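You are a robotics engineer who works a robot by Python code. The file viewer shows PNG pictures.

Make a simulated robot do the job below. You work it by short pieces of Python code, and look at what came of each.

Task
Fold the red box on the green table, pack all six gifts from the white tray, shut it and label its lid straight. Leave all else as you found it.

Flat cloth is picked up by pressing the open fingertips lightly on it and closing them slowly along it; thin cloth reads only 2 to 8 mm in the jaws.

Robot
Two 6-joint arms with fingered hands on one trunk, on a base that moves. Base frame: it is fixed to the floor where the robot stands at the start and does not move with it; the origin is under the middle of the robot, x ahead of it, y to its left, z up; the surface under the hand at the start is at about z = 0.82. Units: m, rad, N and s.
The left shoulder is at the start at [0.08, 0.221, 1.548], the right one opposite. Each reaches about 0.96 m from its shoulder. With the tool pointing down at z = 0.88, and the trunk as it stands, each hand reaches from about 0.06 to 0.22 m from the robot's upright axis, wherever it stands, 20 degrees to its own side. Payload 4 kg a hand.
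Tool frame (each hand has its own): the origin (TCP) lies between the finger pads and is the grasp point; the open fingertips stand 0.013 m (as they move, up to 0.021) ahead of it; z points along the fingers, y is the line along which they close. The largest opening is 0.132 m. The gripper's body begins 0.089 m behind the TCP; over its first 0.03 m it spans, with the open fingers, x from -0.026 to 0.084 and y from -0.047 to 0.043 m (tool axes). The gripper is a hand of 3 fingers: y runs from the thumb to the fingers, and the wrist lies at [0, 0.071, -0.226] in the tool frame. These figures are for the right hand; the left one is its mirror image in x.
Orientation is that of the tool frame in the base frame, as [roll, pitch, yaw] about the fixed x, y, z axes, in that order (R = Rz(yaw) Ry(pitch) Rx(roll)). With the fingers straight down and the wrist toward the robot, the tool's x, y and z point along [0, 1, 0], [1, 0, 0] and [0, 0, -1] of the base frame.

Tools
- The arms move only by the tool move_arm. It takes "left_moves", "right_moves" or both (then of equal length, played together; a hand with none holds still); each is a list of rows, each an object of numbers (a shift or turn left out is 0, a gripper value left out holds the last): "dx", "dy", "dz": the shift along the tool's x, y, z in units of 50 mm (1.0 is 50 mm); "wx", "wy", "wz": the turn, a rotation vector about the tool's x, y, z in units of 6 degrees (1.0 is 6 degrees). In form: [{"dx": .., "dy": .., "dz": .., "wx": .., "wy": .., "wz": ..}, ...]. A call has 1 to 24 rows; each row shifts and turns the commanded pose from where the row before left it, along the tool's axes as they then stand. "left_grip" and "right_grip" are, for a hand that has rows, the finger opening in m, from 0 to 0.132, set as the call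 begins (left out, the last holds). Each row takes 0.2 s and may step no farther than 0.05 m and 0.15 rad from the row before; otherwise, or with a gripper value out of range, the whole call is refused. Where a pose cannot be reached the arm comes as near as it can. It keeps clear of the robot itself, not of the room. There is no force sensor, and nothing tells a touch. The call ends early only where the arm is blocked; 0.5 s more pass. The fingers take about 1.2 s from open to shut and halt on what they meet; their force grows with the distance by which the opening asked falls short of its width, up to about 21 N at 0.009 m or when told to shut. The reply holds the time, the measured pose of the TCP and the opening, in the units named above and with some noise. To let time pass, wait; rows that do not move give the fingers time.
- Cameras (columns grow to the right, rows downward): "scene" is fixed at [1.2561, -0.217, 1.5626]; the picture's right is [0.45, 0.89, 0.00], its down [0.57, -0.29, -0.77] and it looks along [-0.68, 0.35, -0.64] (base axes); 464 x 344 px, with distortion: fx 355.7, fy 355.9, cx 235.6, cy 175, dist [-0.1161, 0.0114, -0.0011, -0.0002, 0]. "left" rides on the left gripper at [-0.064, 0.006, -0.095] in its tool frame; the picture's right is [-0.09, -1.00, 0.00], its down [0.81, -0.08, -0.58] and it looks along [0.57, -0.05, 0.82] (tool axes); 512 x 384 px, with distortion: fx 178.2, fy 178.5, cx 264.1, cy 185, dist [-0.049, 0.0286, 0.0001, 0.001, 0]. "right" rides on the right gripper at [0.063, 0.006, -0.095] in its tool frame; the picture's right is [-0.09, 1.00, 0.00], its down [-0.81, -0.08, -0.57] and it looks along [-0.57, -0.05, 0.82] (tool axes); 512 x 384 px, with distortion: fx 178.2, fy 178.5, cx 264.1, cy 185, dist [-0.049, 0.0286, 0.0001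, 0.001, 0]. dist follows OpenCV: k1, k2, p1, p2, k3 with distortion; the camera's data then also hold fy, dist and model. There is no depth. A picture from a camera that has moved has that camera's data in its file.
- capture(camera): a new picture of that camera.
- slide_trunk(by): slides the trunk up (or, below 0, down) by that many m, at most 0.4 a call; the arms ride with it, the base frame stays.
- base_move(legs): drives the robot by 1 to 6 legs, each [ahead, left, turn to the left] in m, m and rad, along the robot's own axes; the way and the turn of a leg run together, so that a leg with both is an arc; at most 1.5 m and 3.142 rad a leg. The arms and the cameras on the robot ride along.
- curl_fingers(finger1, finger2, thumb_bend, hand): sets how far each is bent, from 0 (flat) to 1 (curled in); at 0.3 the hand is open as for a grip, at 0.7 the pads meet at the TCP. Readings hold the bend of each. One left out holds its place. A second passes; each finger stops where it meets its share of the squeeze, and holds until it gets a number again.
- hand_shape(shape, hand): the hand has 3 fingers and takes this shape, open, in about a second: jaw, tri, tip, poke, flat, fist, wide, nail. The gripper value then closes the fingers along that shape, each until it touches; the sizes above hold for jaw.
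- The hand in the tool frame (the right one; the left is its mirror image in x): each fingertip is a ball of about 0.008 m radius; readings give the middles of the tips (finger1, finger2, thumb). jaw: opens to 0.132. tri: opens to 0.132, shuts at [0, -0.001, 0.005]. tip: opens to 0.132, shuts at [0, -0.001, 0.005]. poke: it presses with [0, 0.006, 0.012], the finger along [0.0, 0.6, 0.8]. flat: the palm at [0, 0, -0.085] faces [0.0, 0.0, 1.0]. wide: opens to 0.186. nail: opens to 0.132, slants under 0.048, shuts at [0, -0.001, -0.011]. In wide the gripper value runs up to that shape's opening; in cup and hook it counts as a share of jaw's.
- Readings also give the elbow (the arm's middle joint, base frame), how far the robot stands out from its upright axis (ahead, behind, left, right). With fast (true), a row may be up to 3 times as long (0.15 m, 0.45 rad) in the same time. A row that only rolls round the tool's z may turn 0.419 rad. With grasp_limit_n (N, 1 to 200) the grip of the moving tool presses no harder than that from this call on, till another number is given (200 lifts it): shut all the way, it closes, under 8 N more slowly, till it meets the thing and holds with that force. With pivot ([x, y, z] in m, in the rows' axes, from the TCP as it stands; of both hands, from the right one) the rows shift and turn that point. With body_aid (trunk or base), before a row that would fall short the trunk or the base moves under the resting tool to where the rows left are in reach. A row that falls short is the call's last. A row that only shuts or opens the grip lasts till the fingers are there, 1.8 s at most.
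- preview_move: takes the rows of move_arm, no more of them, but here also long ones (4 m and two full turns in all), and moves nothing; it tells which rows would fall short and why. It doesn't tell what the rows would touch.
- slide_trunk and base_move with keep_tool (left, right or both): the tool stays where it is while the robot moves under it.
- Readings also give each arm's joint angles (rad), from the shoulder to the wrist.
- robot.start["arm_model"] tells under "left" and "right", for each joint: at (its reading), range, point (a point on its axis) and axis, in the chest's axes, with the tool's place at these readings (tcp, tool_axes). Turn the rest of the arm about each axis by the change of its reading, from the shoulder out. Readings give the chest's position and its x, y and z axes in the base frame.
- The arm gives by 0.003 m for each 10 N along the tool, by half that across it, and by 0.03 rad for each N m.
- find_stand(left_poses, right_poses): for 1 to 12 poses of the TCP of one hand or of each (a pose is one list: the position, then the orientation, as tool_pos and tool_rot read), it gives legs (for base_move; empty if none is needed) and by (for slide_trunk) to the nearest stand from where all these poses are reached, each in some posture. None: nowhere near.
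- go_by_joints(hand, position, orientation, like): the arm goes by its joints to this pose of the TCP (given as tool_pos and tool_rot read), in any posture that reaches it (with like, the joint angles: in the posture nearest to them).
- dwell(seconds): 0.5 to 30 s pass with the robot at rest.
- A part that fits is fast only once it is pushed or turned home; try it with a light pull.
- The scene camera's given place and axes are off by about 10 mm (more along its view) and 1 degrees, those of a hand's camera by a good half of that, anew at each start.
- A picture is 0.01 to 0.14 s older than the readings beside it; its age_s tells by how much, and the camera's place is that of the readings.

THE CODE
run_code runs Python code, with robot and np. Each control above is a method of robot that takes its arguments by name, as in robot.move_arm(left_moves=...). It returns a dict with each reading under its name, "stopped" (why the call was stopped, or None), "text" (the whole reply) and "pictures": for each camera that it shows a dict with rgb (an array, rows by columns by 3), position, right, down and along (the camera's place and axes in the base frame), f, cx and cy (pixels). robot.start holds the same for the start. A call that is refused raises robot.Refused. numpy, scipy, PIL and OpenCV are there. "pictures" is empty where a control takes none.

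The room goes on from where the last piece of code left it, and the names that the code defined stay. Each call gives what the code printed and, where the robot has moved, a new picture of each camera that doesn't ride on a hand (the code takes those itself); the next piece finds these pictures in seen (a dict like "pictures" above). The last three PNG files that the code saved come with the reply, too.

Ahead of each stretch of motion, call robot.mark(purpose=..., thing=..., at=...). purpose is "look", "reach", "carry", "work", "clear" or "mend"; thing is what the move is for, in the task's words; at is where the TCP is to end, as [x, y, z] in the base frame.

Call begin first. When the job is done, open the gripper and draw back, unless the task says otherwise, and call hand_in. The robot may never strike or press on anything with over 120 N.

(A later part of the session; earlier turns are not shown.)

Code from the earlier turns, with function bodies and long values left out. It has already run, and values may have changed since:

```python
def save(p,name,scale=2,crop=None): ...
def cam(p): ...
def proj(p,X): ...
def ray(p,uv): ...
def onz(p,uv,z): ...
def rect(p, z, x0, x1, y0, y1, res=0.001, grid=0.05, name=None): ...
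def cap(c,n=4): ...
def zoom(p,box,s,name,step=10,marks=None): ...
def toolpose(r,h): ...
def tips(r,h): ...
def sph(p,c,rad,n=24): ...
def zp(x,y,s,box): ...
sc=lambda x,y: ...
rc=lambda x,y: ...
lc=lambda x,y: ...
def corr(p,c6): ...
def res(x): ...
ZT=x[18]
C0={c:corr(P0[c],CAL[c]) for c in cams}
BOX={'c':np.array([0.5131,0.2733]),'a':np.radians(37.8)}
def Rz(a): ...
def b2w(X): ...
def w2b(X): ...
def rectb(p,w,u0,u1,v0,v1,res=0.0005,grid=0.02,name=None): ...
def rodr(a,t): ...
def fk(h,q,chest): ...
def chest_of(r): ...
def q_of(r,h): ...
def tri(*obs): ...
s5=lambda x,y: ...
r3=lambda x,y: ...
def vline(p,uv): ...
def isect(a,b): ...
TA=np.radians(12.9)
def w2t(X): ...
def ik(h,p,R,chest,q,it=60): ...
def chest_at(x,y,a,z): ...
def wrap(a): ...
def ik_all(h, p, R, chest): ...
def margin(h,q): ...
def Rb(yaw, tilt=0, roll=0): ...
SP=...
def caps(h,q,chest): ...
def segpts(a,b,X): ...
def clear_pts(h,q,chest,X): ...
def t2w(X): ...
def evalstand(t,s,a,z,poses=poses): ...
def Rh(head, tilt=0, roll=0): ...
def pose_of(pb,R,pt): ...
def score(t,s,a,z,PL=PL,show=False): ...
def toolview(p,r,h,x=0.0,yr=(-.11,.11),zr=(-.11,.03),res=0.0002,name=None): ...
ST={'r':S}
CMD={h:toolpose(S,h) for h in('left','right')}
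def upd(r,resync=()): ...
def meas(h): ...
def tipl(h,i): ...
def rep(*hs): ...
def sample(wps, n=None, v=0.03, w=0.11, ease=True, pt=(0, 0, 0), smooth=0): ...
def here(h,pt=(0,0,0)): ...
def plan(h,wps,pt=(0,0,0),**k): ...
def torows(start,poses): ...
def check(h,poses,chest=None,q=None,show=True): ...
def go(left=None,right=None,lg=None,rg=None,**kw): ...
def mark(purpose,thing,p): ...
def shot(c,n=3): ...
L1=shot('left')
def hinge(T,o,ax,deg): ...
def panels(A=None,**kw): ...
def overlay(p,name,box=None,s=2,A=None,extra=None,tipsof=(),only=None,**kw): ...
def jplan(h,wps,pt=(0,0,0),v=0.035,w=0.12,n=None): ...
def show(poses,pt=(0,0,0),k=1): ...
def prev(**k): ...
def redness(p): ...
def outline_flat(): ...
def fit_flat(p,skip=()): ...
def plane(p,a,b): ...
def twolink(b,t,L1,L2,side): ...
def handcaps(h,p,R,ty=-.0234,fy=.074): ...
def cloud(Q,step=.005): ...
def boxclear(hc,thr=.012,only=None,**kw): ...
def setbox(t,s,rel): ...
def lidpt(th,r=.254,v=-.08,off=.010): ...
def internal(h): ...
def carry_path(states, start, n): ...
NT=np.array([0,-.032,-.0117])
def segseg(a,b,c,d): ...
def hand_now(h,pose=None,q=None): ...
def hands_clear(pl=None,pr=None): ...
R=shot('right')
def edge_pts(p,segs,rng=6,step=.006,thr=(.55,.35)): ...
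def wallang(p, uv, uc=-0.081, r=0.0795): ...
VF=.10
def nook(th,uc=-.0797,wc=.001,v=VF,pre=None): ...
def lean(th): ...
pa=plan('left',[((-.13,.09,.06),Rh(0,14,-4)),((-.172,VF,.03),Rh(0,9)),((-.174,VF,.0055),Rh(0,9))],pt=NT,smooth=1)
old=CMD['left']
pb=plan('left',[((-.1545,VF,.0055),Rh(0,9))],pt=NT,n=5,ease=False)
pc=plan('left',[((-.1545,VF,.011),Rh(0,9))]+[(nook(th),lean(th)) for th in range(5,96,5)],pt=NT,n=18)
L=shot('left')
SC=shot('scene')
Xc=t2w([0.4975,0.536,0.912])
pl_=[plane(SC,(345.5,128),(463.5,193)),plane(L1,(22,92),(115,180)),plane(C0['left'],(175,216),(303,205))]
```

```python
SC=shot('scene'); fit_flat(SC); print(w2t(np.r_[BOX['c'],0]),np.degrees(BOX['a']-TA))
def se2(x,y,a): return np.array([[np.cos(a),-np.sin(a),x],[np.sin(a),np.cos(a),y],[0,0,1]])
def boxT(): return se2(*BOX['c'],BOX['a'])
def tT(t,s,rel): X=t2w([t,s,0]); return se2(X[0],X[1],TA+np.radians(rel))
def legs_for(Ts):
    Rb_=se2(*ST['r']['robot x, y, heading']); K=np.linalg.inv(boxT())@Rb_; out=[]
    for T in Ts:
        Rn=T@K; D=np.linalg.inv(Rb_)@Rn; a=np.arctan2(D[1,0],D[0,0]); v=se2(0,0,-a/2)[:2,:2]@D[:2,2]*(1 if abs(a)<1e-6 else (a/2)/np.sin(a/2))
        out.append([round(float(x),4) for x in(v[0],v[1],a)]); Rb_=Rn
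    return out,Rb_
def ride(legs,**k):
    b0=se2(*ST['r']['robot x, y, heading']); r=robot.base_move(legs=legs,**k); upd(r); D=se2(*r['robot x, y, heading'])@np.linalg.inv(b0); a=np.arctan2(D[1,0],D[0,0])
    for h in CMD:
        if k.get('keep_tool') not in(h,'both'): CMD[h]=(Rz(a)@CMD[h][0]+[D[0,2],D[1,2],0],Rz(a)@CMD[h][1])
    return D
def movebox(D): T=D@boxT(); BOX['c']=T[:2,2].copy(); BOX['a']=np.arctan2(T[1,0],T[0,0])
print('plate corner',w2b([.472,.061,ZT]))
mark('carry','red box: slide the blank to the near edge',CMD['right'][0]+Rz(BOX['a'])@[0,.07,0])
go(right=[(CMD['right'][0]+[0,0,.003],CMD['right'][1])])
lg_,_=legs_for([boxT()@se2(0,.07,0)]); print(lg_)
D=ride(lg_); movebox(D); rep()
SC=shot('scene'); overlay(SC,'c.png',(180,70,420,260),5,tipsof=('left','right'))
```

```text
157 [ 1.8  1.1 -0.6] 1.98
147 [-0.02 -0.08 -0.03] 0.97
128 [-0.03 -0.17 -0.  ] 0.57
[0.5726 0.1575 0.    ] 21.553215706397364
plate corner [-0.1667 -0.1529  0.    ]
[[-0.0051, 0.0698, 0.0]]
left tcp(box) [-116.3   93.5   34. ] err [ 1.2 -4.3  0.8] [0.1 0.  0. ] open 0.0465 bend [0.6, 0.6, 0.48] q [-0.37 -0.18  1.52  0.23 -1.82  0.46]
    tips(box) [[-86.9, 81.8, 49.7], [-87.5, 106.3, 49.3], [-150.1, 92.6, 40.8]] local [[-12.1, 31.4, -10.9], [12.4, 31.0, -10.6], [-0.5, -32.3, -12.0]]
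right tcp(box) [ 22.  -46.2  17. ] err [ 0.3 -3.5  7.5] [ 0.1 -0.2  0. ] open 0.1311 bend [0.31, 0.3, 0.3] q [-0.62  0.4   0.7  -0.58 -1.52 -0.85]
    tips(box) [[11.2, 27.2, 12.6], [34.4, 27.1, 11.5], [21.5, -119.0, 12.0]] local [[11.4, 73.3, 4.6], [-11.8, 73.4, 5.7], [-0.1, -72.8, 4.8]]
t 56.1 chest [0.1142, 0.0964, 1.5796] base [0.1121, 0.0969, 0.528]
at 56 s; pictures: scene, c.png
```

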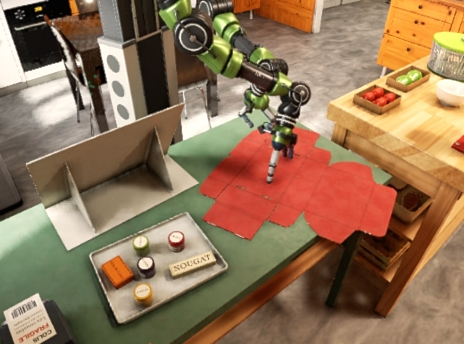

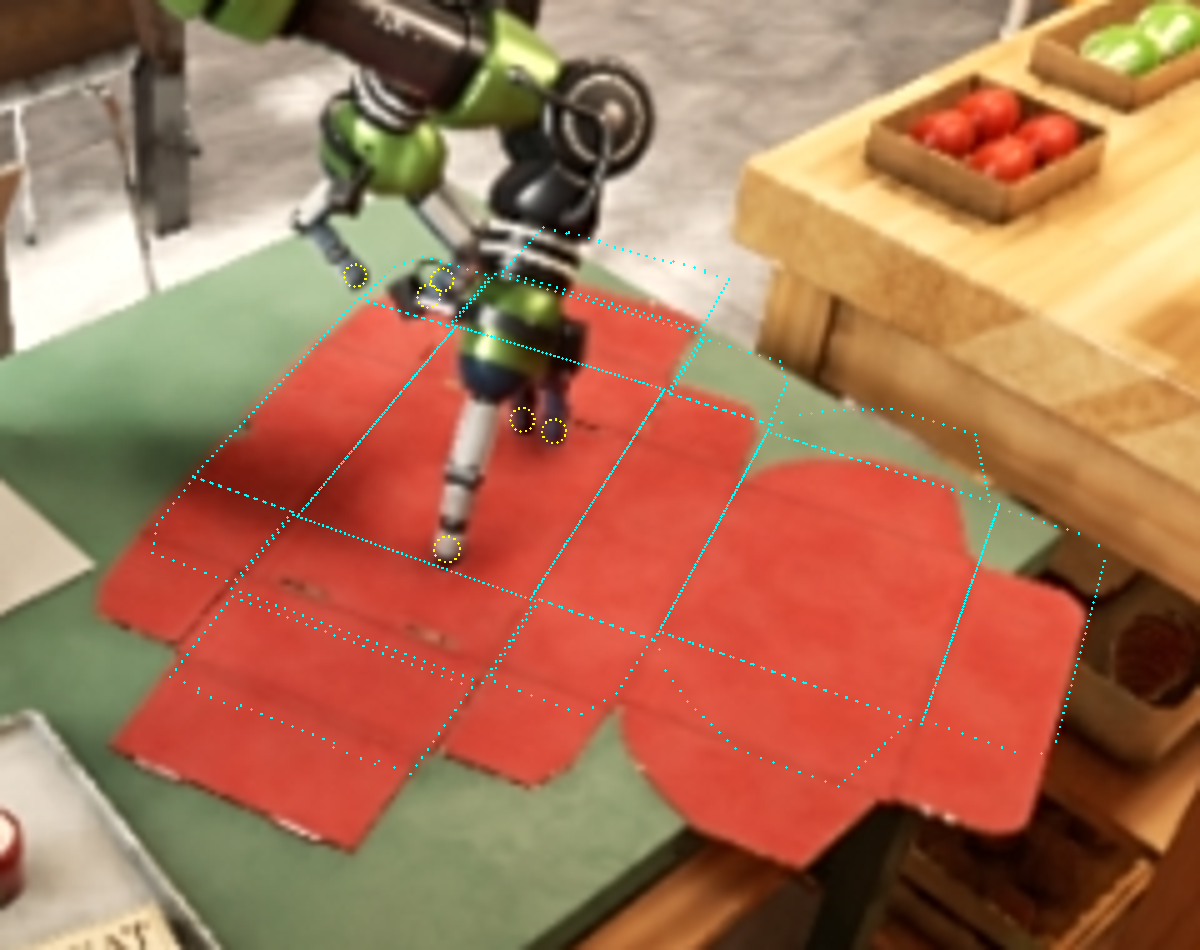

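```python
movebox(np.linalg.inv(D)); fit_flat(SC); print(w2t(np.r_[BOX['c'],0]),np.degrees(BOX['a']-TA)); rep()
print('internal - mine',internal('left')@Rz(BOX['a']),internal('right')@Rz(BOX['a']))
R2=shot('right'); save(R2,'a.png',2); save(R,'b.png',2); L=shot('left'); overlay(L,'c.png',None,2)
```

```text
158 [-0.39  9.12 -0.14] 2.04
150 [-0.07  0.25 -0.03] 1.07
130 [-0.05 -0.1  -0.02] 0.57
[0.5687 0.166  0.    ] 21.365771395302612
left tcp(box) [-115.7  158.7   34. ] err [ 1.2 -4.3  0.8] [0.1 0.  0. ] open 0.0465 bend [0.6, 0.6, 0.48] q [-0.37 -0.18  1.52  0.23 -1.82  0.46]
    tips(box) [[-86.2, 147.0, 49.7], [-87.0, 171.5, 49.3], [-149.5, 157.7, 40.8]] local [[-12.1, 31.4, -10.9], [12.4, 31.0, -10.6], [-0.5, -32.3, -12.0]]
right tcp(box) [23.  19.4 17. ] err [ 0.3 -3.5  7.5] [ 0.1 -0.2  0. ] open 0.1311 bend [0.31, 0.3, 0.3] q [-0.62  0.4   0.7  -0.58 -1.52 -0.85]
    tips(box) [[12.0, 92.7, 12.6], [35.2, 92.7, 11.5], [22.7, -53.4, 12.0]] local [[11.4, 73.3, 4.6], [-11.8, 73.4, 5.7], [-0.1, -72.8, 4.8]]
t 56.1 chest [0.1142, 0.0964, 1.5796] base [0.1121, 0.0969, 0.528]
internal - mine [ 0.0013 -0.0036  0.0009] [ 0.0007 -0.0032  0.0059]
at 56 s; pictures: scene, a.png, b.png, c.png
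```

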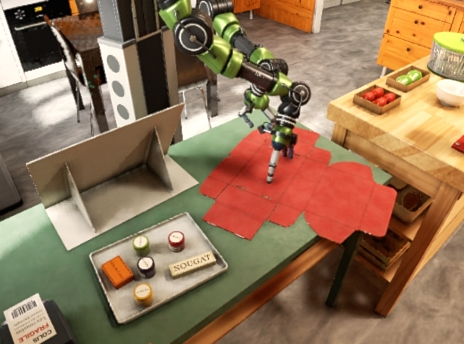

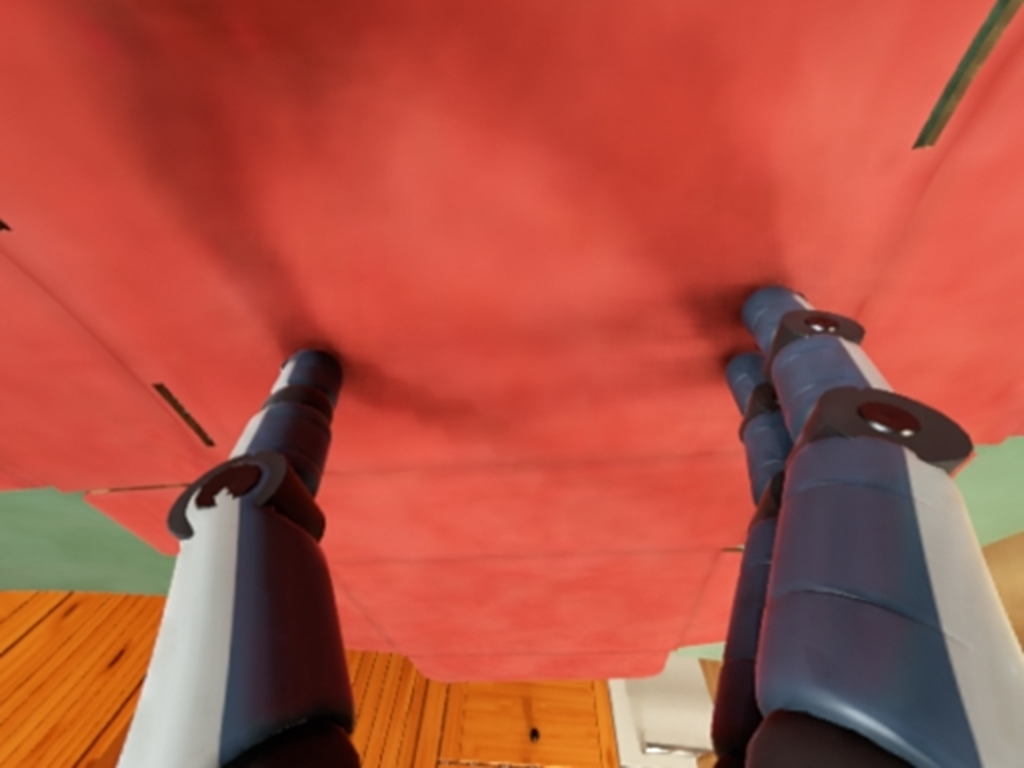

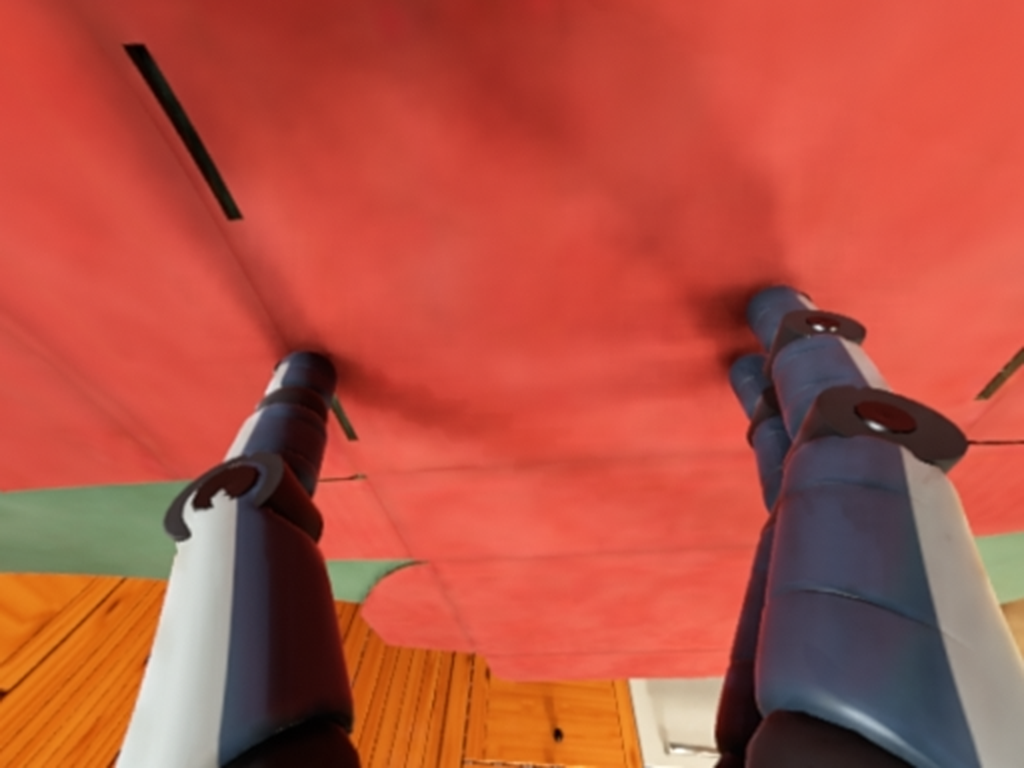

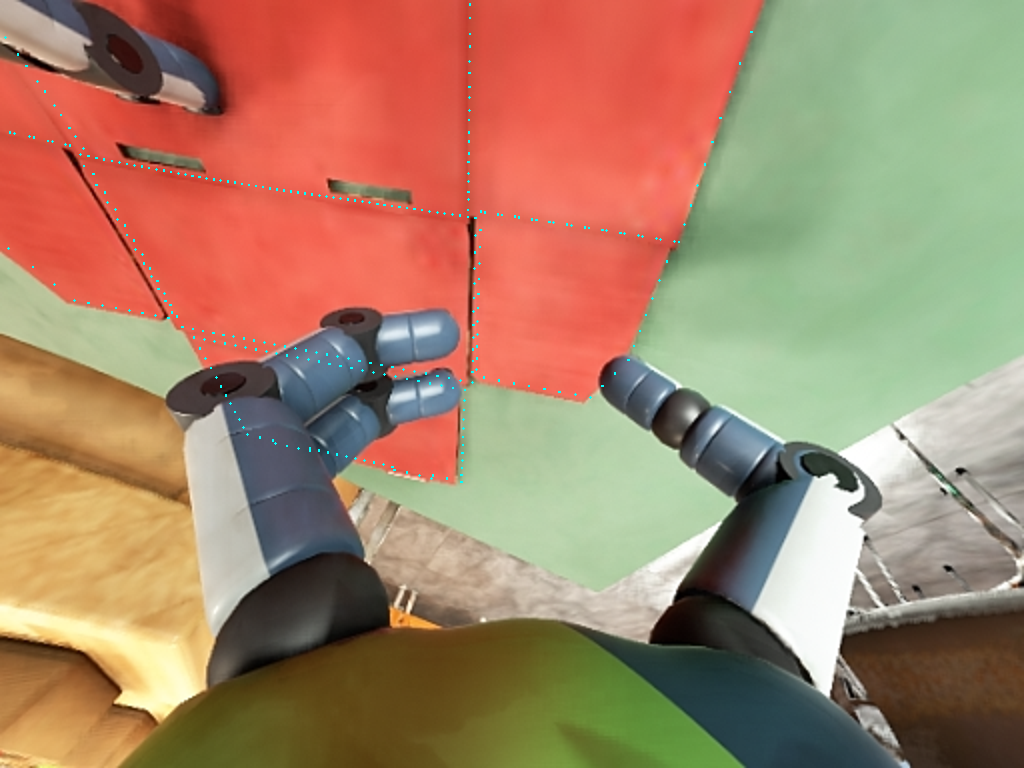

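```python
def sync(*hs):
    for h in hs or('left','right'): CMD[h]=(CMD[h][0]+internal(h),CMD[h][1])
CMD['left']=meas('left'); CMD['right']=meas('right'); sync()
pr=plan('right',[((.022,.0,.024),Rh(88,0)),((.02,-.03,.024),Rh(88,0)),((.02,-.033,.0105),Rh(88,0))],n=5)
states=[(.545,.222,23)]
dr=carry_path(states,pr[-1],7); check('right',pr+dr); hands_clear(None,dr[-1:]); prev(right=pr+dr)
mark('carry','red box: slide the blank to the near edge',dr[-1][0])
go(right=pr+dr); setbox(*states[-1]); rep('right')
SC=shot('scene'); overlay(SC,'c.png',(180,70,420,260),5,tipsof=('left','right'))
```

```text
right 12 rows: ik err 0.0000 margin 0.44 max step 0.09 stand clear 0.092 (row 3) min|q6| 1.49 end q [-0.64  0.46  0.57 -0.57 -1.49 -0.81]
hands clear (-0.003, 0, 'wrist', 'fore')
every row is in reach
right 
right tcp(box) [ 22.6 -34.5  14.4] err [ 2.6 -1.5  3.9] [ 0.3 -0.1 -0.1] open 0.1302 bend [0.3, 0.3, 0.31] q [-0.64  0.42  0.68 -0.57 -1.52 -0.84]
    tips(box) [[12.8, 39.7, 9.5], [37.1, 39.6, 9.9], [20.1, -109.2, 9.4]] local [[12.5, 73.7, 5.2], [-11.8, 74.5, 4.9], [-0.2, -74.8, 4.7]]
t 59.1 chest [0.1144, 0.0964, 1.5796] base [0.1121, 0.0969, 0.528]
at 59 s; pictures: scene, c.png
```

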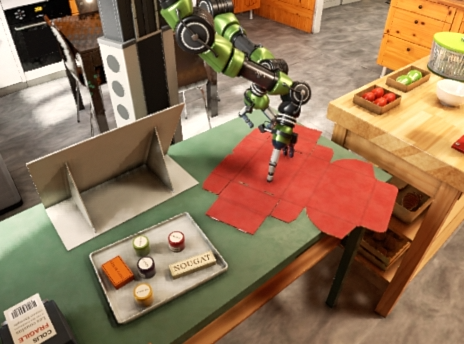

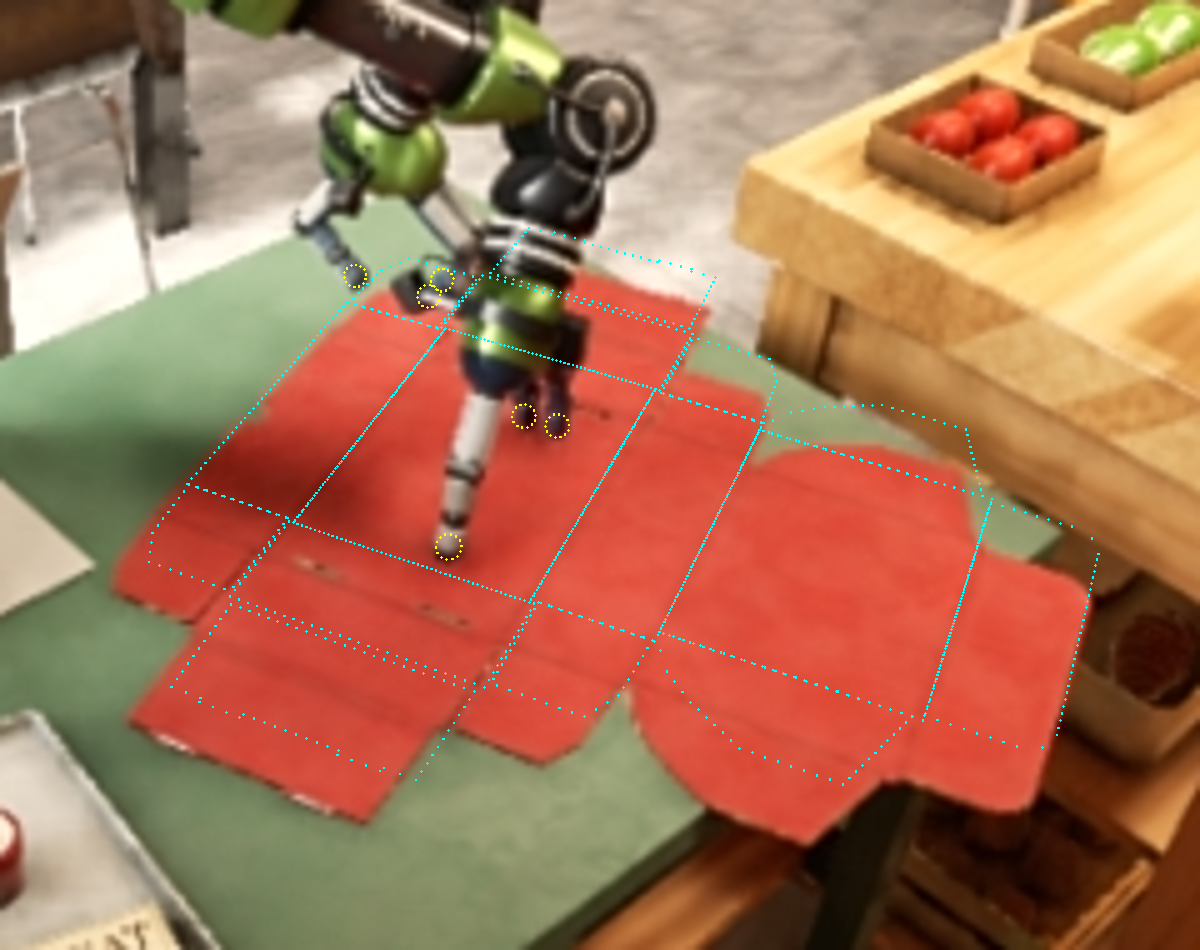

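```python
setbox(.562,.187,21.5); fit_flat(SC); fit_flat(SC); cur_=np.r_[w2t(np.r_[BOX['c'],0])[:2],np.degrees(BOX['a']-TA)]; print(cur_); NOW=dict(BOX)
states=[(.535,.205,24),(.47,.21,30),(.41,.21,35)]
S_=np.array([cur_]+states)
for x in np.linspace(0,3,13):
    t,s,rel=[np.interp(x,range(4),S_[:,k]) for k in range(3)]; setbox(t,s,rel); Q=w2t(b2w(np.vstack([cloud(q) for q in panels().values()])))
    dpl=np.hypot(np.clip(Q[:,0]-.4737,0,9),np.clip(Q[:,1]+.046,0,9)).min(); isl=Q[Q[:,0]>.495][:,1].max()
    print('%.3f %.3f %.0f plate %.3f  max s by island %.3f  left thumb'%(t,s,rel,dpl,isl),w2t(b2w([.085,.214,0]))[:2],'hook',w2t(b2w([-.16,.105,0]))[:2])
BOX.update(NOW)
```

```text
152 [-1.15 -1.99 -0.62] 2.16
140 [-0.1  -0.   -0.02] 0.94
120 [-0.12 -0.    0.02] 0.6
153 [ 0.23  0.03 -0.  ] 2.17
140 [-0.11 -0.03 -0.02] 0.94
120 [-0.12 -0.    0.02] 0.6
[ 0.5615  0.1846 20.8785]
0.561 0.185 21 plate 0.011  max s by island 0.481  left thumb [0.5646 0.4149] hook [0.3745 0.2257]
0.555 0.190 22 plate 0.012  max s by island 0.486  left thumb [0.5549 0.42  ] hook [0.3674 0.2283]
0.548 0.195 22 plate 0.013  max s by island 0.491  left thumb [0.5451 0.4251] hook [0.3603 0.2308]
0.542 0.200 23 plate 0.014  max s by island 0.495  left thumb [0.5354 0.4301] hook [0.3532 0.2333]
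0.535 0.205 24 plate 0.015  max s by island 0.491  left thumb [0.5256 0.4351] hook [0.3461 0.2358]
0.519 0.206 26 plate 0.010  max s by island 0.497  left thumb [0.5033 0.436 ] hook [0.3291 0.2321]
0.502 0.207 27 plate 0.010  max s by island 0.503  left thumb [0.4811 0.4368] hook [0.3123 0.2284]
0.486 0.209 28 plate 0.010  max s by island 0.508  left thumb [0.4588 0.4374] hook [0.2955 0.2247]
0.470 0.210 30 plate 0.011  max s by island 0.514  left thumb [0.4366 0.4378] hook [0.2789 0.2209]
0.455 0.210 31 plate 0.010  max s by island 0.517  left thumb [0.4167 0.437 ] hook [0.2637 0.2168]
0.440 0.210 32 plate 0.010  max s by island 0.521  left thumb [0.3967 0.4362] hook [0.2486 0.2126]
0.425 0.210 34 plate 0.010  max s by island 0.524  left thumb [0.3768 0.4352] hook [0.2336 0.2084]
0.410 0.210 35 plate 0.010  max s by island 0.527  left thumb [0.3569 0.4341] hook [0.2187 0.2042]
at 59 s; pictures: none, as the robot has not moved
```

```python
THUMB=np.array([0,-0.075,0.004])
CMD['right']=meas('right'); sync()
pr=plan('right',[(w2b(here('right',THUMB)[0])+[.004,-.005,.025],Rh(88,4)),((.085,-.195,.04),Rh(90,18)),((.097,-.213,.025),Rh(90,18)),((.097,-.213,.0075),Rh(90,18))],pt=THUMB,n=15,smooth=1)
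pl=plan('left',[((-.06,.225,.06),Rh(-45,16)),((.06,.225,.045),Rh(-85,18)),((.094,.216,.028),Rh(-90,18)),((.094,.216,.0075),Rh(-90,18))],pt=THUMB,n=17,smooth=1)
check('left',pl); check('right',pr); hands_clear(pl,pr); prev(left=pl); prev(right=pr); show(pl,THUMB,2)
```

```text
left 17 rows: ik err 0.0000 margin 0.11 max step 0.14 stand clear 0.243 (row 0) min|q6| 1.36 end q [-0.18  0.3   0.95 -0.38 -1.36 -1.23]
right 15 rows: ik err 0.0000 margin 0.42 max step 0.11 stand clear 0.075 (row 9) min|q6| 1.28 end q [-0.14  0.37  0.85 -0.4  -1.28 -1.36]
hands clear (-0.001, 0, 'wrist', 'fore')
every row is in reach
left 
every row is in reach
right 
[[-181, 143, 22], [-150, 164, 31], [-114, 188, 43], [-79, 212, 54], [-42, 225, 58], [-4, 225, 53], [34, 225, 48], [76, 220, 35], [94, 216, 7]]
at 59 s; pictures: scene
```

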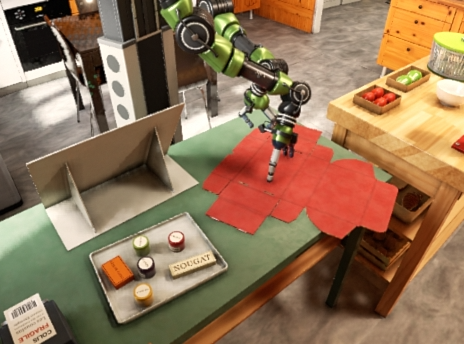

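```python
mark('reach','red box: back edges of the side flaps',pl[-1][0])
go(left=pl,right=pr,lg=0.132); rep()
L=shot('left'); overlay(L,'a.png',(200,60,450,260),4,tipsof=('left',))
R=shot('right'); overlay(R,'b.png',(60,60,310,260),4,tipsof=('right',))
```

```text
left tcp(box) [ 95.2 145.5  36. ] err [ 1.2 -0.4  1.5] [ 0.4  0.2 -0.1] open 0.1317 bend [0.3, 0.3, 0.29] q [-0.19  0.29  0.98 -0.38 -1.38 -1.22]
    tips(box) [[83.5, 73.4, 53.2], [107.5, 73.3, 53.5], [95.3, 217.1, 8.8]] local [[-11.7, 73.9, 5.4], [12.3, 74.1, 5.0], [0.1, -76.5, 4.3]]
right tcp(box) [  95.2 -143.5   35.5] err [-1.8 -0.6  1. ] [-0.7 -0.1 -0.1] open 0.1313 bend [0.3, 0.29, 0.3] q [-0.14  0.34  0.91 -0.41 -1.3  -1.37]
    tips(box) [[82.8, -71.6, 52.5], [106.3, -70.7, 52.9], [95.4, -213.5, 8.7]] local [[12.5, 73.7, 5.2], [-11.0, 74.7, 5.1], [-0.2, -74.8, 4.7]]
t 63.2 chest [0.1159, 0.0987, 1.5813] base [0.1121, 0.0968, 0.528]
at 63 s; pictures: scene, a.png, b.png
```

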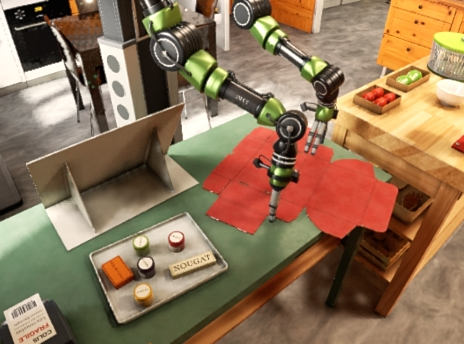

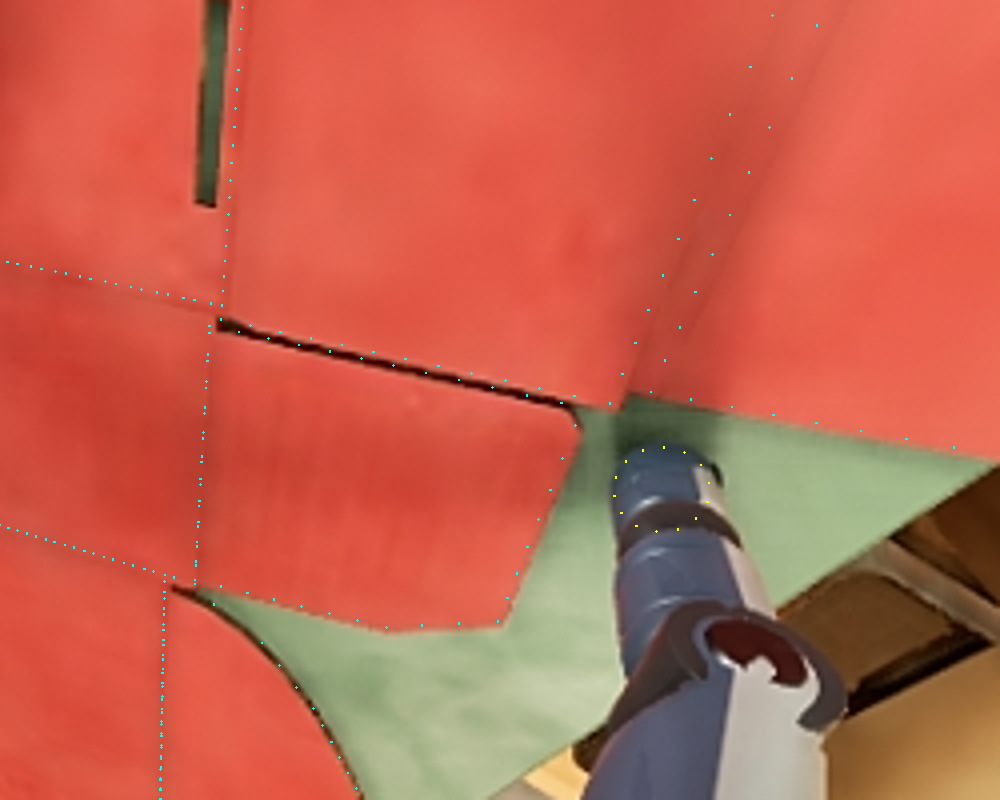

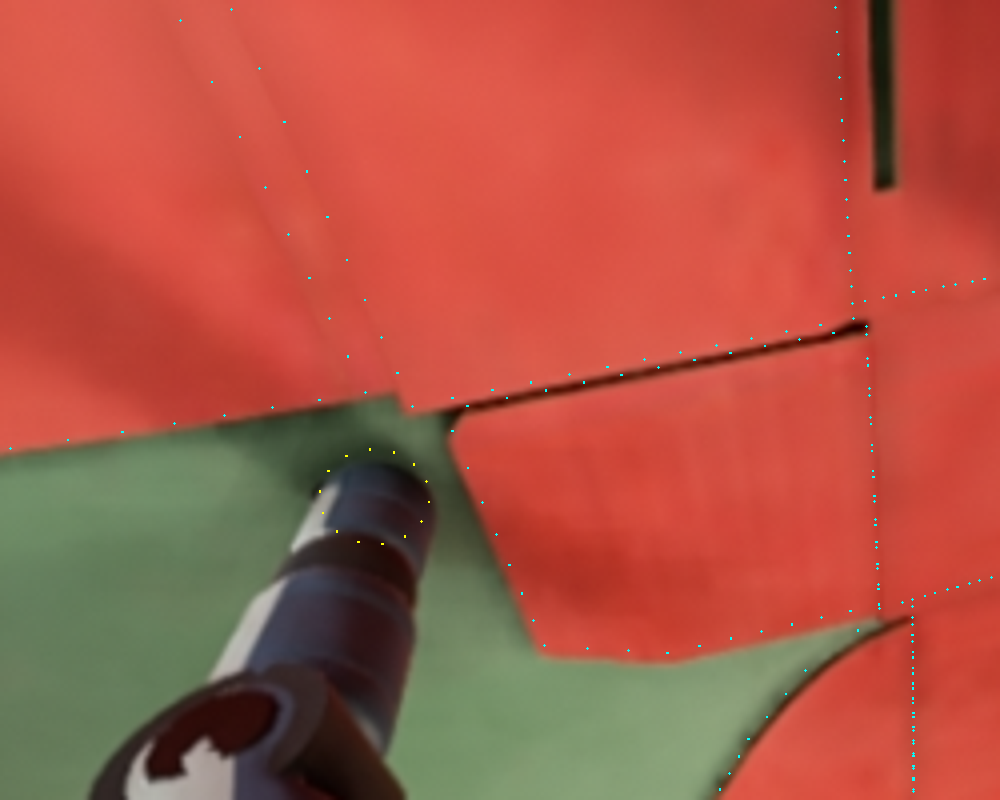

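```python
a_r=pose_of((.0885,-.2035,.0065),Rh(90,18),THUMB); a_l=pose_of((.083,.215,.0068),Rh(-90,18),THUMB)
states=[(.537,.21,24),(.49,.215,28.5)]
dr=sample([CMD['right'],a_r],n=2,ease=False)+carry_path(states,a_r,9); dl=sample([CMD['left'],a_l],n=2,ease=False)+carry_path(states,a_l,9)
check('left',dl);check('right',dr); prev(left=dl,right=dr)
mark('carry','red box: pull the blank to the near edge',dr[-1][0])
go(left=dl,right=dr); setbox(*states[-1]); rep()
SC=shot('scene'); overlay(SC,'c.png',(180,70,420,260),5,tipsof=('left','right'))
```

```text
left 11 rows: ik err 0.0000 margin 0.56 max step 0.05 stand clear 0.326 (row 0) min|q6| 1.37 end q [-0.07 -0.    1.34 -0.37 -1.45 -1.24]
right 11 rows: ik err 0.0000 margin 0.67 max step 0.03 stand clear 0.066 (row 10) min|q6| 1.28 end q [-0.32  0.24  1.03 -0.39 -1.34 -1.34]
every row is in reach
left 
left tcp(box) [ 85.3 144.   36.3] err [ 2.3 -0.9  2.5] [ 0.3 -0.3 -0.5] open 0.1317 bend [0.3, 0.3, 0.29] q [-0.08 -0.01  1.36 -0.38 -1.46 -1.23]
    tips(box) [[72.9, 72.1, 53.6], [96.9, 71.8, 54.2], [86.2, 215.5, 8.9]] local [[-11.7, 73.9, 5.4], [12.3, 74.1, 5.0], [0.1, -76.5, 4.3]]
right tcp(box) [  88.7 -135.4   35.1] err [ 0.2 -2.   1.6] [-0.9  0.1  0.1] open 0.1317 bend [0.3, 0.29, 0.28] q [-0.32  0.23  1.06 -0.41 -1.36 -1.35]
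    tips(box) [[76.2, -63.4, 51.8], [99.7, -62.5, 52.2], [89.0, -205.5, 8.6]] local [[12.5, 73.7, 5.2], [-11.0, 74.7, 5.1], [-0.2, -74.8, 4.7]]
t 65.9 chest [0.1157, 0.0988, 1.5813] base [0.1121, 0.0969, 0.527]
at 66 s; pictures: scene, c.png
```

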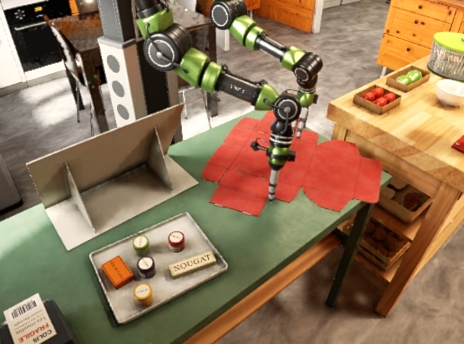

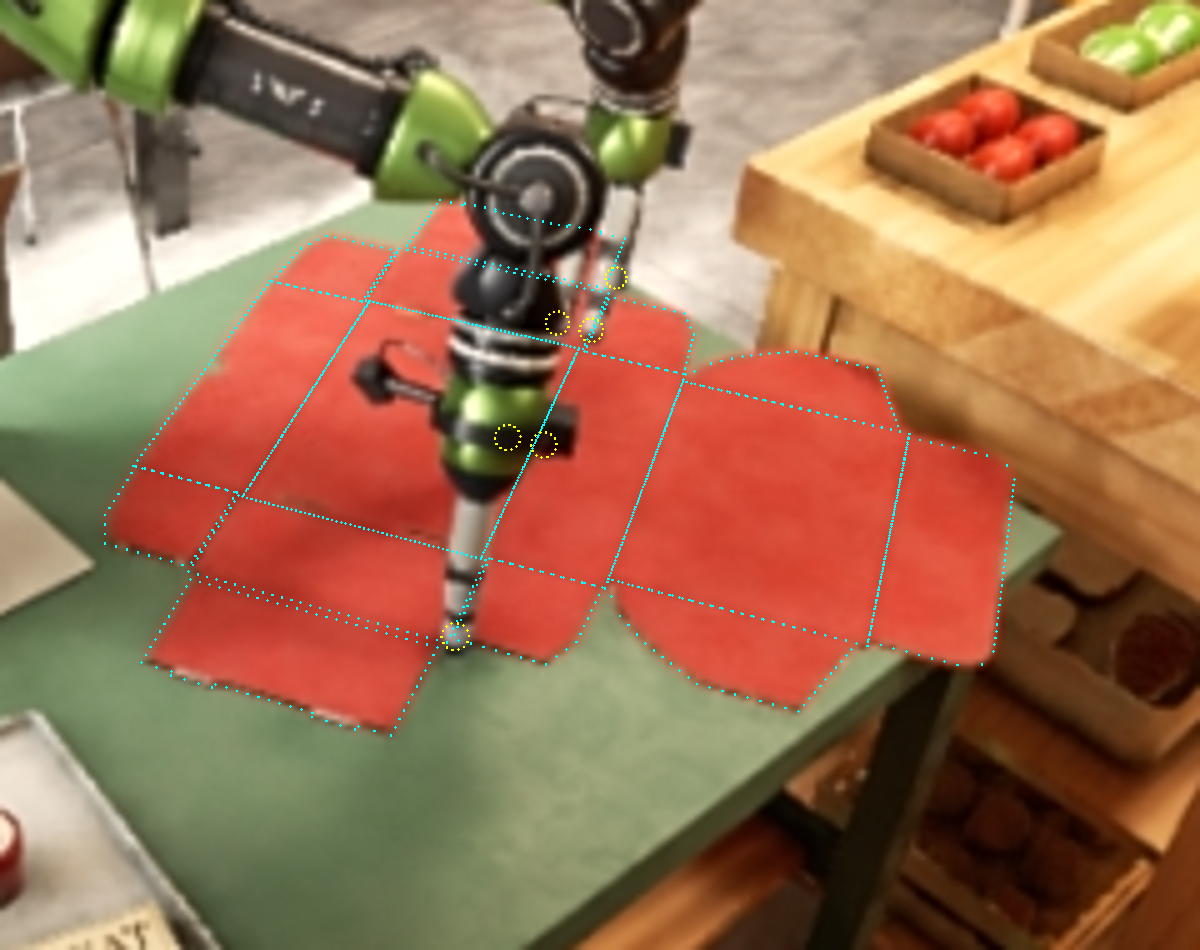

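```python
states=[(.45,.214,31.5),(.408,.212,35)]
dr=carry_path(states,CMD['right'],8); dl=carry_path(states,CMD['left'],8)
check('left',dl);check('right',dr); prev(left=dl,right=dr)
mark('carry','red box: pull the blank to the near edge',dr[-1][0])
go(left=dl,right=dr); setbox(*states[-1]); rep()
SC=shot('scene'); fit_flat(SC); print(w2t(np.r_[BOX['c'],0]),np.degrees(BOX['a']-TA)); overlay(SC,'c.png',(160,70,400,240),5,tipsof=('left','right'))
L=shot('left'); overlay(L,'a.png',None,2,tipsof=('left',))
```

```text
left 8 rows: ik err 0.0000 margin 0.55 max step 0.04 stand clear 0.343 (row 7) min|q6| 1.45 end q [ 0.   -0.26  1.59 -0.37 -1.45 -1.2 ]
right 8 rows: ik err 0.0000 margin 0.61 max step 0.03 stand clear 0.052 (row 7) min|q6| 1.34 end q [-0.46  0.09  1.23 -0.39 -1.39 -1.34]
every row is in reach
left 
left tcp(box) [ 86.4 143.4  34.6] err [ 3.4 -1.5  0.8] [ 0.5 -0.3 -0.7] open 0.1317 bend [0.3, 0.3, 0.29] q [-0.02 -0.26  1.6  -0.38 -1.46 -1.19]
    tips(box) [[73.7, 71.4, 51.5], [97.7, 71.1, 52.1], [87.2, 213.2, 8.6]] local [[-11.7, 73.9, 5.4], [12.3, 74.1, 5.0], [-0.2, -74.4, 3.9]]
right tcp(box) [  89.8 -133.9   35. ] err [ 1.3 -0.5  1.5] [-0.6  0.2 -0.1] open 0.1317 bend [0.3, 0.29, 0.29] q [-0.46  0.08  1.25 -0.39 -1.41 -1.34]
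    tips(box) [[77.4, -62.0, 52.1], [100.9, -61.1, 52.4], [89.7, -205.5, 8.7]] local [[12.5, 73.7, 5.2], [-11.0, 74.7, 5.1], [-0.1, -76.2, 3.7]]
t 68.1 chest [0.1154, 0.0985, 1.5813] base [0.1121, 0.0968, 0.527]
172 [ 1.99  1.61 -0.35] 1.84
165 [-0.01 -0.05 -0.01] 1.19
128 [-0.11  0.09  0.02] 0.95
[0.4086 0.2144 0.    ] 34.66132773873562
at 68 s; pictures: scene, c.png, a.png
```

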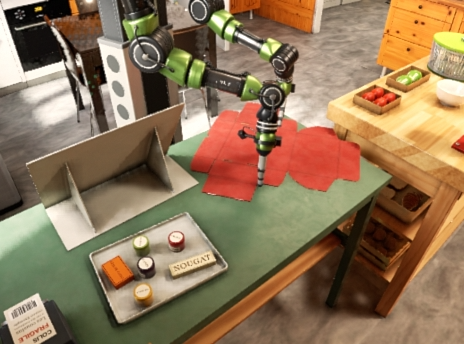

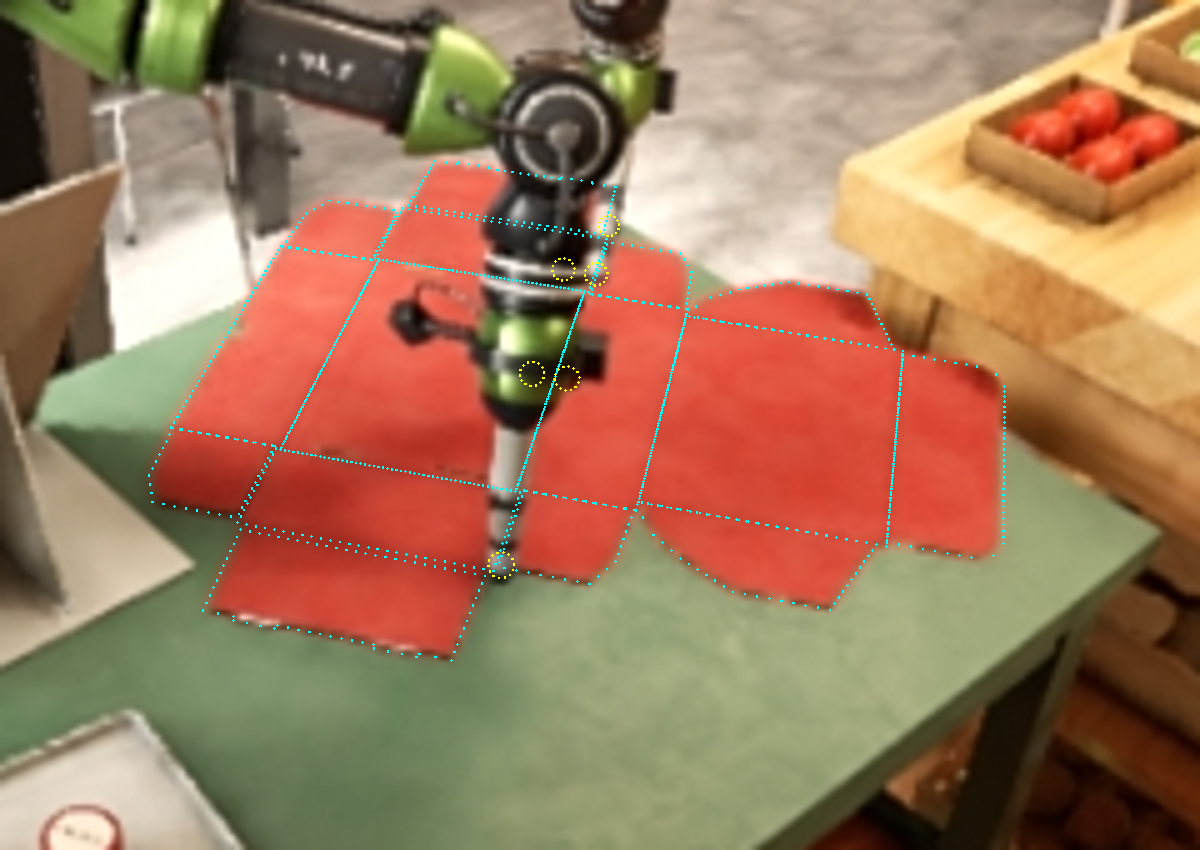

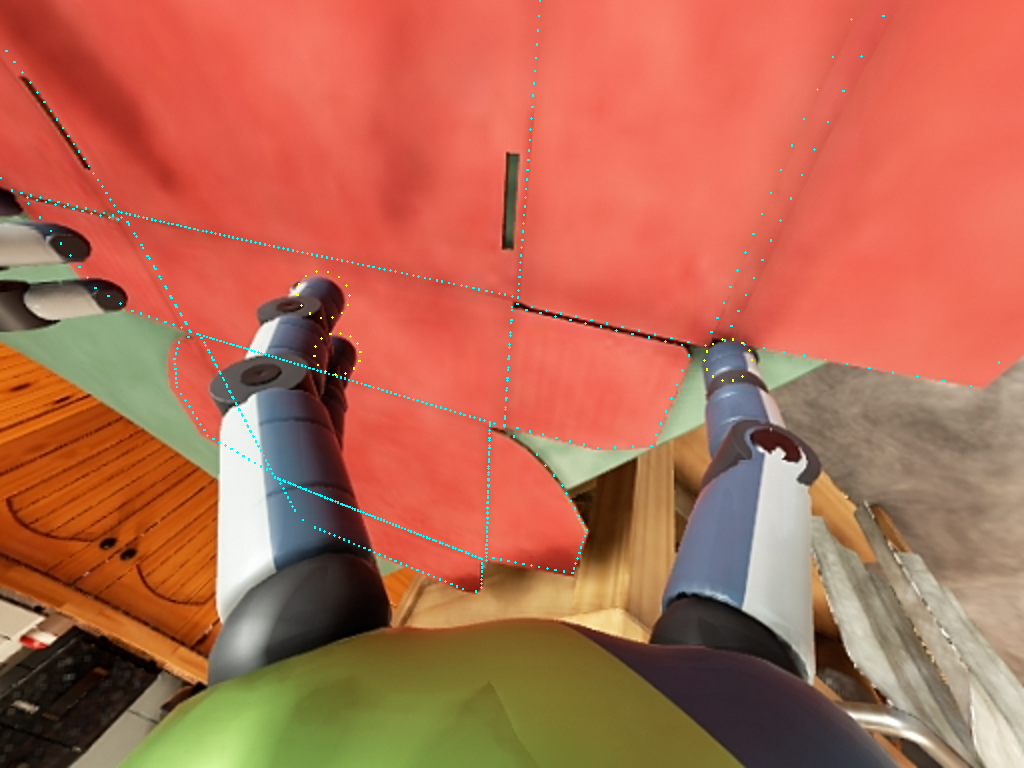

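```python
def Rv(psi): return Rz(BOX['a'])@rodr([0,-1,0],np.radians(psi))@Rz(BOX['a']).T
TH=np.array([0,-0.0225,0.0044])
def lidwp(th):
    T=[-6,0,8,25,45,62,90,130]
    r=np.interp(th,T,[.155,.155,.152,.145,.135,.13,.13,.13]); v=np.interp(th,T,[.158,.158,.148,.139,.135,.134,.134,.134]); hd=np.interp(th,T,[-38,-38,-43,-55,-75,-90,-90,-90]); psi=np.interp(th,T,[0,0,0,5,15,24,42,70])
    a=np.radians(th); off=.0085
    return (.081+r*np.cos(a)+off*np.sin(a),v,.001+r*np.sin(a)-off*np.cos(a)),Rv(psi)@Rh(hd,58)
g=np.stack(np.meshgrid(np.arange(.498,.8,.01),np.arange(.536,.7,.01),np.linspace(.845,.912,5)),-1).reshape(-1,3)
ISL=t2w(np.vstack([g,np.stack(np.meshgrid([.523,.55,.58],[.56,.59],np.arange(.7,.845,.01)),-1).reshape(-1,3),np.stack(np.meshgrid(np.arange(.56,.7,.01),[.6,.63],[.93,.96]),-1).reshape(-1,3)]))
TBL=t2w(np.stack(np.meshgrid(np.arange(.247,.847,.004),np.arange(-.05,.46,.004),[ZT-.02,ZT-.01,ZT]),-1).reshape(-1,3))
def envclear(hc,X): return min((round(float(segpts(a,b,X)-r),3),k) for k,(a,b,r) in hc.items())
for th in(-3,0,8,16,25,45,62,90,110,125):
    p,R=pose_of(*lidwp(th),TH); hc=handcaps('left',p,R,fy=.095)
    print(th,'island',envclear(hc,ISL),'table',envclear(hc,TBL),boxclear(hc,.008,B=max(th,0)),np.round(w2b(p+R@[0,.0707,-.2256])*1000))
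HR=pose_of((-.045,-.02,.009),Rh(10,58),[0,-.04,.0044])
for th in(115,125,135): print(th,boxclear(handcaps('right',*HR,ty=-.04,fy=.039),.012,B=th))
def stand_b(u,v,rel,z=1.58): X=b2w([u,v,0]); return chest_at(X[0],X[1],BOX['a']+np.radians(rel),z)
for st in[(-.46,.03,-8),(-.5,.05,-8),(-.5,.08,0),(-.46,.08,0),(-.54,.08,-8)]:
    ch=stand_b(*st); o=[]
    for th in(-3,25,62,90,110,125):
        s_=ik_all('left',*pose_of(*lidwp(th),TH),ch); o.append(np.round(s_[1],2).tolist() if s_ else None)
    print(st,w2t(ch[0])[:2],*o,sep='\n   '); s_=ik_all('right',*HR,ch); print('  R',np.round(s_[1],2),clear_pts('right',s_[1],ch,SP))
    s_=ik_all('right',*pose_of((.035,-.07,.009),Rh(80,20),[0,-.025,.0044]),ch); print('  R2',(np.round(s_[1],2),clear_pts('right',s_[1],ch,SP)) if s_ else None)
```

```text
-3 island (0.033, 'f0a') table (0.011, 'th1') [('th2', 'dL', 8)] [121. 248. 185.]
0 island (0.033, 'f0a') table (0.012, 'th1') [('th2', 'dL', 0)] [121. 248. 193.]
8 island (0.042, 'f0a') table (0.008, 'th2') [('th1', 'dL', 6), ('th2', 'dL', -3)] [126. 247. 215.]
16 island (0.056, 'f0a') table (0.024, 'th1') [('th1', 'dL', 5), ('th2', 'dL', -5)] [122. 253. 231.]
25 island (0.065, 'th1') table (0.041, 'th1') [('th1', 'dL', 3), ('th2', 'dL', -6)] [115. 258. 247.]
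45 island (0.08, 'th1') table (0.075, 'th1') [('th1', 'dL', 3), ('th2', 'dL', -5)] [ 94. 276. 275.]
62 island (0.1, 'th1') table (0.1, 'th1') [('th1', 'dL', 3), ('th2', 'dL', 0)] [ 68. 280. 295.]
90 island (0.162, 'th1') table (0.119, 'th1') [('th1', 'dL', 2), ('th2', 'dL', 0)] [-45. 280. 280.]
110 island (0.204, 'th1') table (0.097, 'cam') [('th1', 'dL', 2), ('th2', 'dL', 0)] [-122.  280.  238.]
125 island (0.233, 'th1') table (0.07, 'cam') [('th1', 'dL', 2), ('th2', 'dL', 0)] [-171.  280.  192.]
115 [('th1', 'base', 10), ('th2', 'base', -1), ('th1', 'F', 6), ('th2', 'F', 6)]
125 [('th1', 'base', 10), ('th2', 'base', -1), ('th1', 'F', 6), ('th2', 'F', 6)]
135 [('th1', 'base', 10), ('th2', 'base', -1), ('th1', 'F', 6), ('th2', 'F', 6), ('f0a', 'lid', -9), ('f0b', 'lid', -7), ('f1a', 'lid', -9), ('f1b', 'lid', -9), ('neck', 'tuck', 10), ('wrist', 'tuck', -22)]
(-0.46, 0.03, -8)
   [ 0.0154 -0.018 ]
   None
   [0.18, 0.37, 0.77, 0.34, -0.91, -1.2]
   [0.24, 0.14, 1.24, 0.41, -1.04, -1.89]
   [0.28, -0.15, 1.53, 0.6, -0.77, -2.13]
   [0.32, -0.3, 1.52, 1.06, -0.54, -2.67]
   [0.37, -0.35, 1.4, 1.69, -0.53, 2.9]
  R [-0.73 -0.17  1.36 -0.16 -0.92  0.49] 0.0862045328312675
  R2 (array([-0.44,  0.36,  0.81, -0.32, -1.35, -1.  ]), np.float64(0.09762410090423922))
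(-0.5, 0.05, -8)
   [-0.0289 -0.0243]
   None
   [0.14, 0.65, 0.27, 0.41, -0.69, -1.26]
   [0.19, 0.26, 1.08, 0.4, -0.98, -1.85]
   [0.2, -0.05, 1.43, 0.55, -0.73, -2.04]
   [0.22, -0.21, 1.45, 0.97, -0.47, -2.54]
   [0.24, -0.27, 1.34, 1.74, -0.41, 2.92]
  R [-0.6  -0.1   1.3  -0.11 -0.9   0.34] 0.08281947450723232
  R2 (array([-0.38,  0.53,  0.53, -0.34, -1.23, -1.01]), np.float64(0.11767497934627742))
(-0.5, 0.08, 0)
   [-0.0466  0.0006]
   None
   None
   [-0.04, 0.37, 0.93, 0.38, -0.9, -1.77]
   [-0.06, 0.03, 1.34, 0.45, -0.67, -1.89]
   [-0.07, -0.13, 1.38, 0.8, -0.36, -2.3]
   [-0.09, -0.19, 1.28, 1.91, -0.25, 2.83]
  R [-0.38 -0.22  1.41 -0.08 -0.89  0.25] 0.08107273536146897
  R2 (array([-0.18,  0.34,  0.85, -0.34, -1.33, -1.12]), np.float64(0.11292983507892991))
(-0.46, 0.08, 0)
   [-0.0137  0.0234]
   None
   [-0.09, 0.55, 0.47, 0.34, -0.75, -1.11]
   [-0.05, 0.23, 1.13, 0.36, -0.96, -1.74]
   [-0.06, -0.08, 1.45, 0.44, -0.68, -1.87]
   [-0.08, -0.24, 1.47, 0.8, -0.34, -2.3]
   [-0.1, -0.29, 1.36, 2.0, -0.24, 2.74]
  R [-0.45 -0.31  1.48 -0.11 -0.87  0.33] 0.0825762158582129
  R2 (array([-0.19,  0.2 ,  1.05, -0.33, -1.39, -1.12]), np.float64(0.10530287142159632))
(-0.54, 0.08, -8)
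   [-0.0789 -0.0224]
   None
   None
   [0.12, 0.4, 0.87, 0.4, -0.89, -1.81]
   [0.12, 0.06, 1.3, 0.49, -0.68, -1.94]
   [0.11, -0.11, 1.35, 0.86, -0.39, -2.37]
   [0.11, -0.17, 1.26, 1.83, -0.29, 2.89]
  R [-0.47 -0.03  1.23 -0.06 -0.89  0.18] 0.0800250878257037
  R2 None
at 68 s; pictures: none, as the robot has not moved
```

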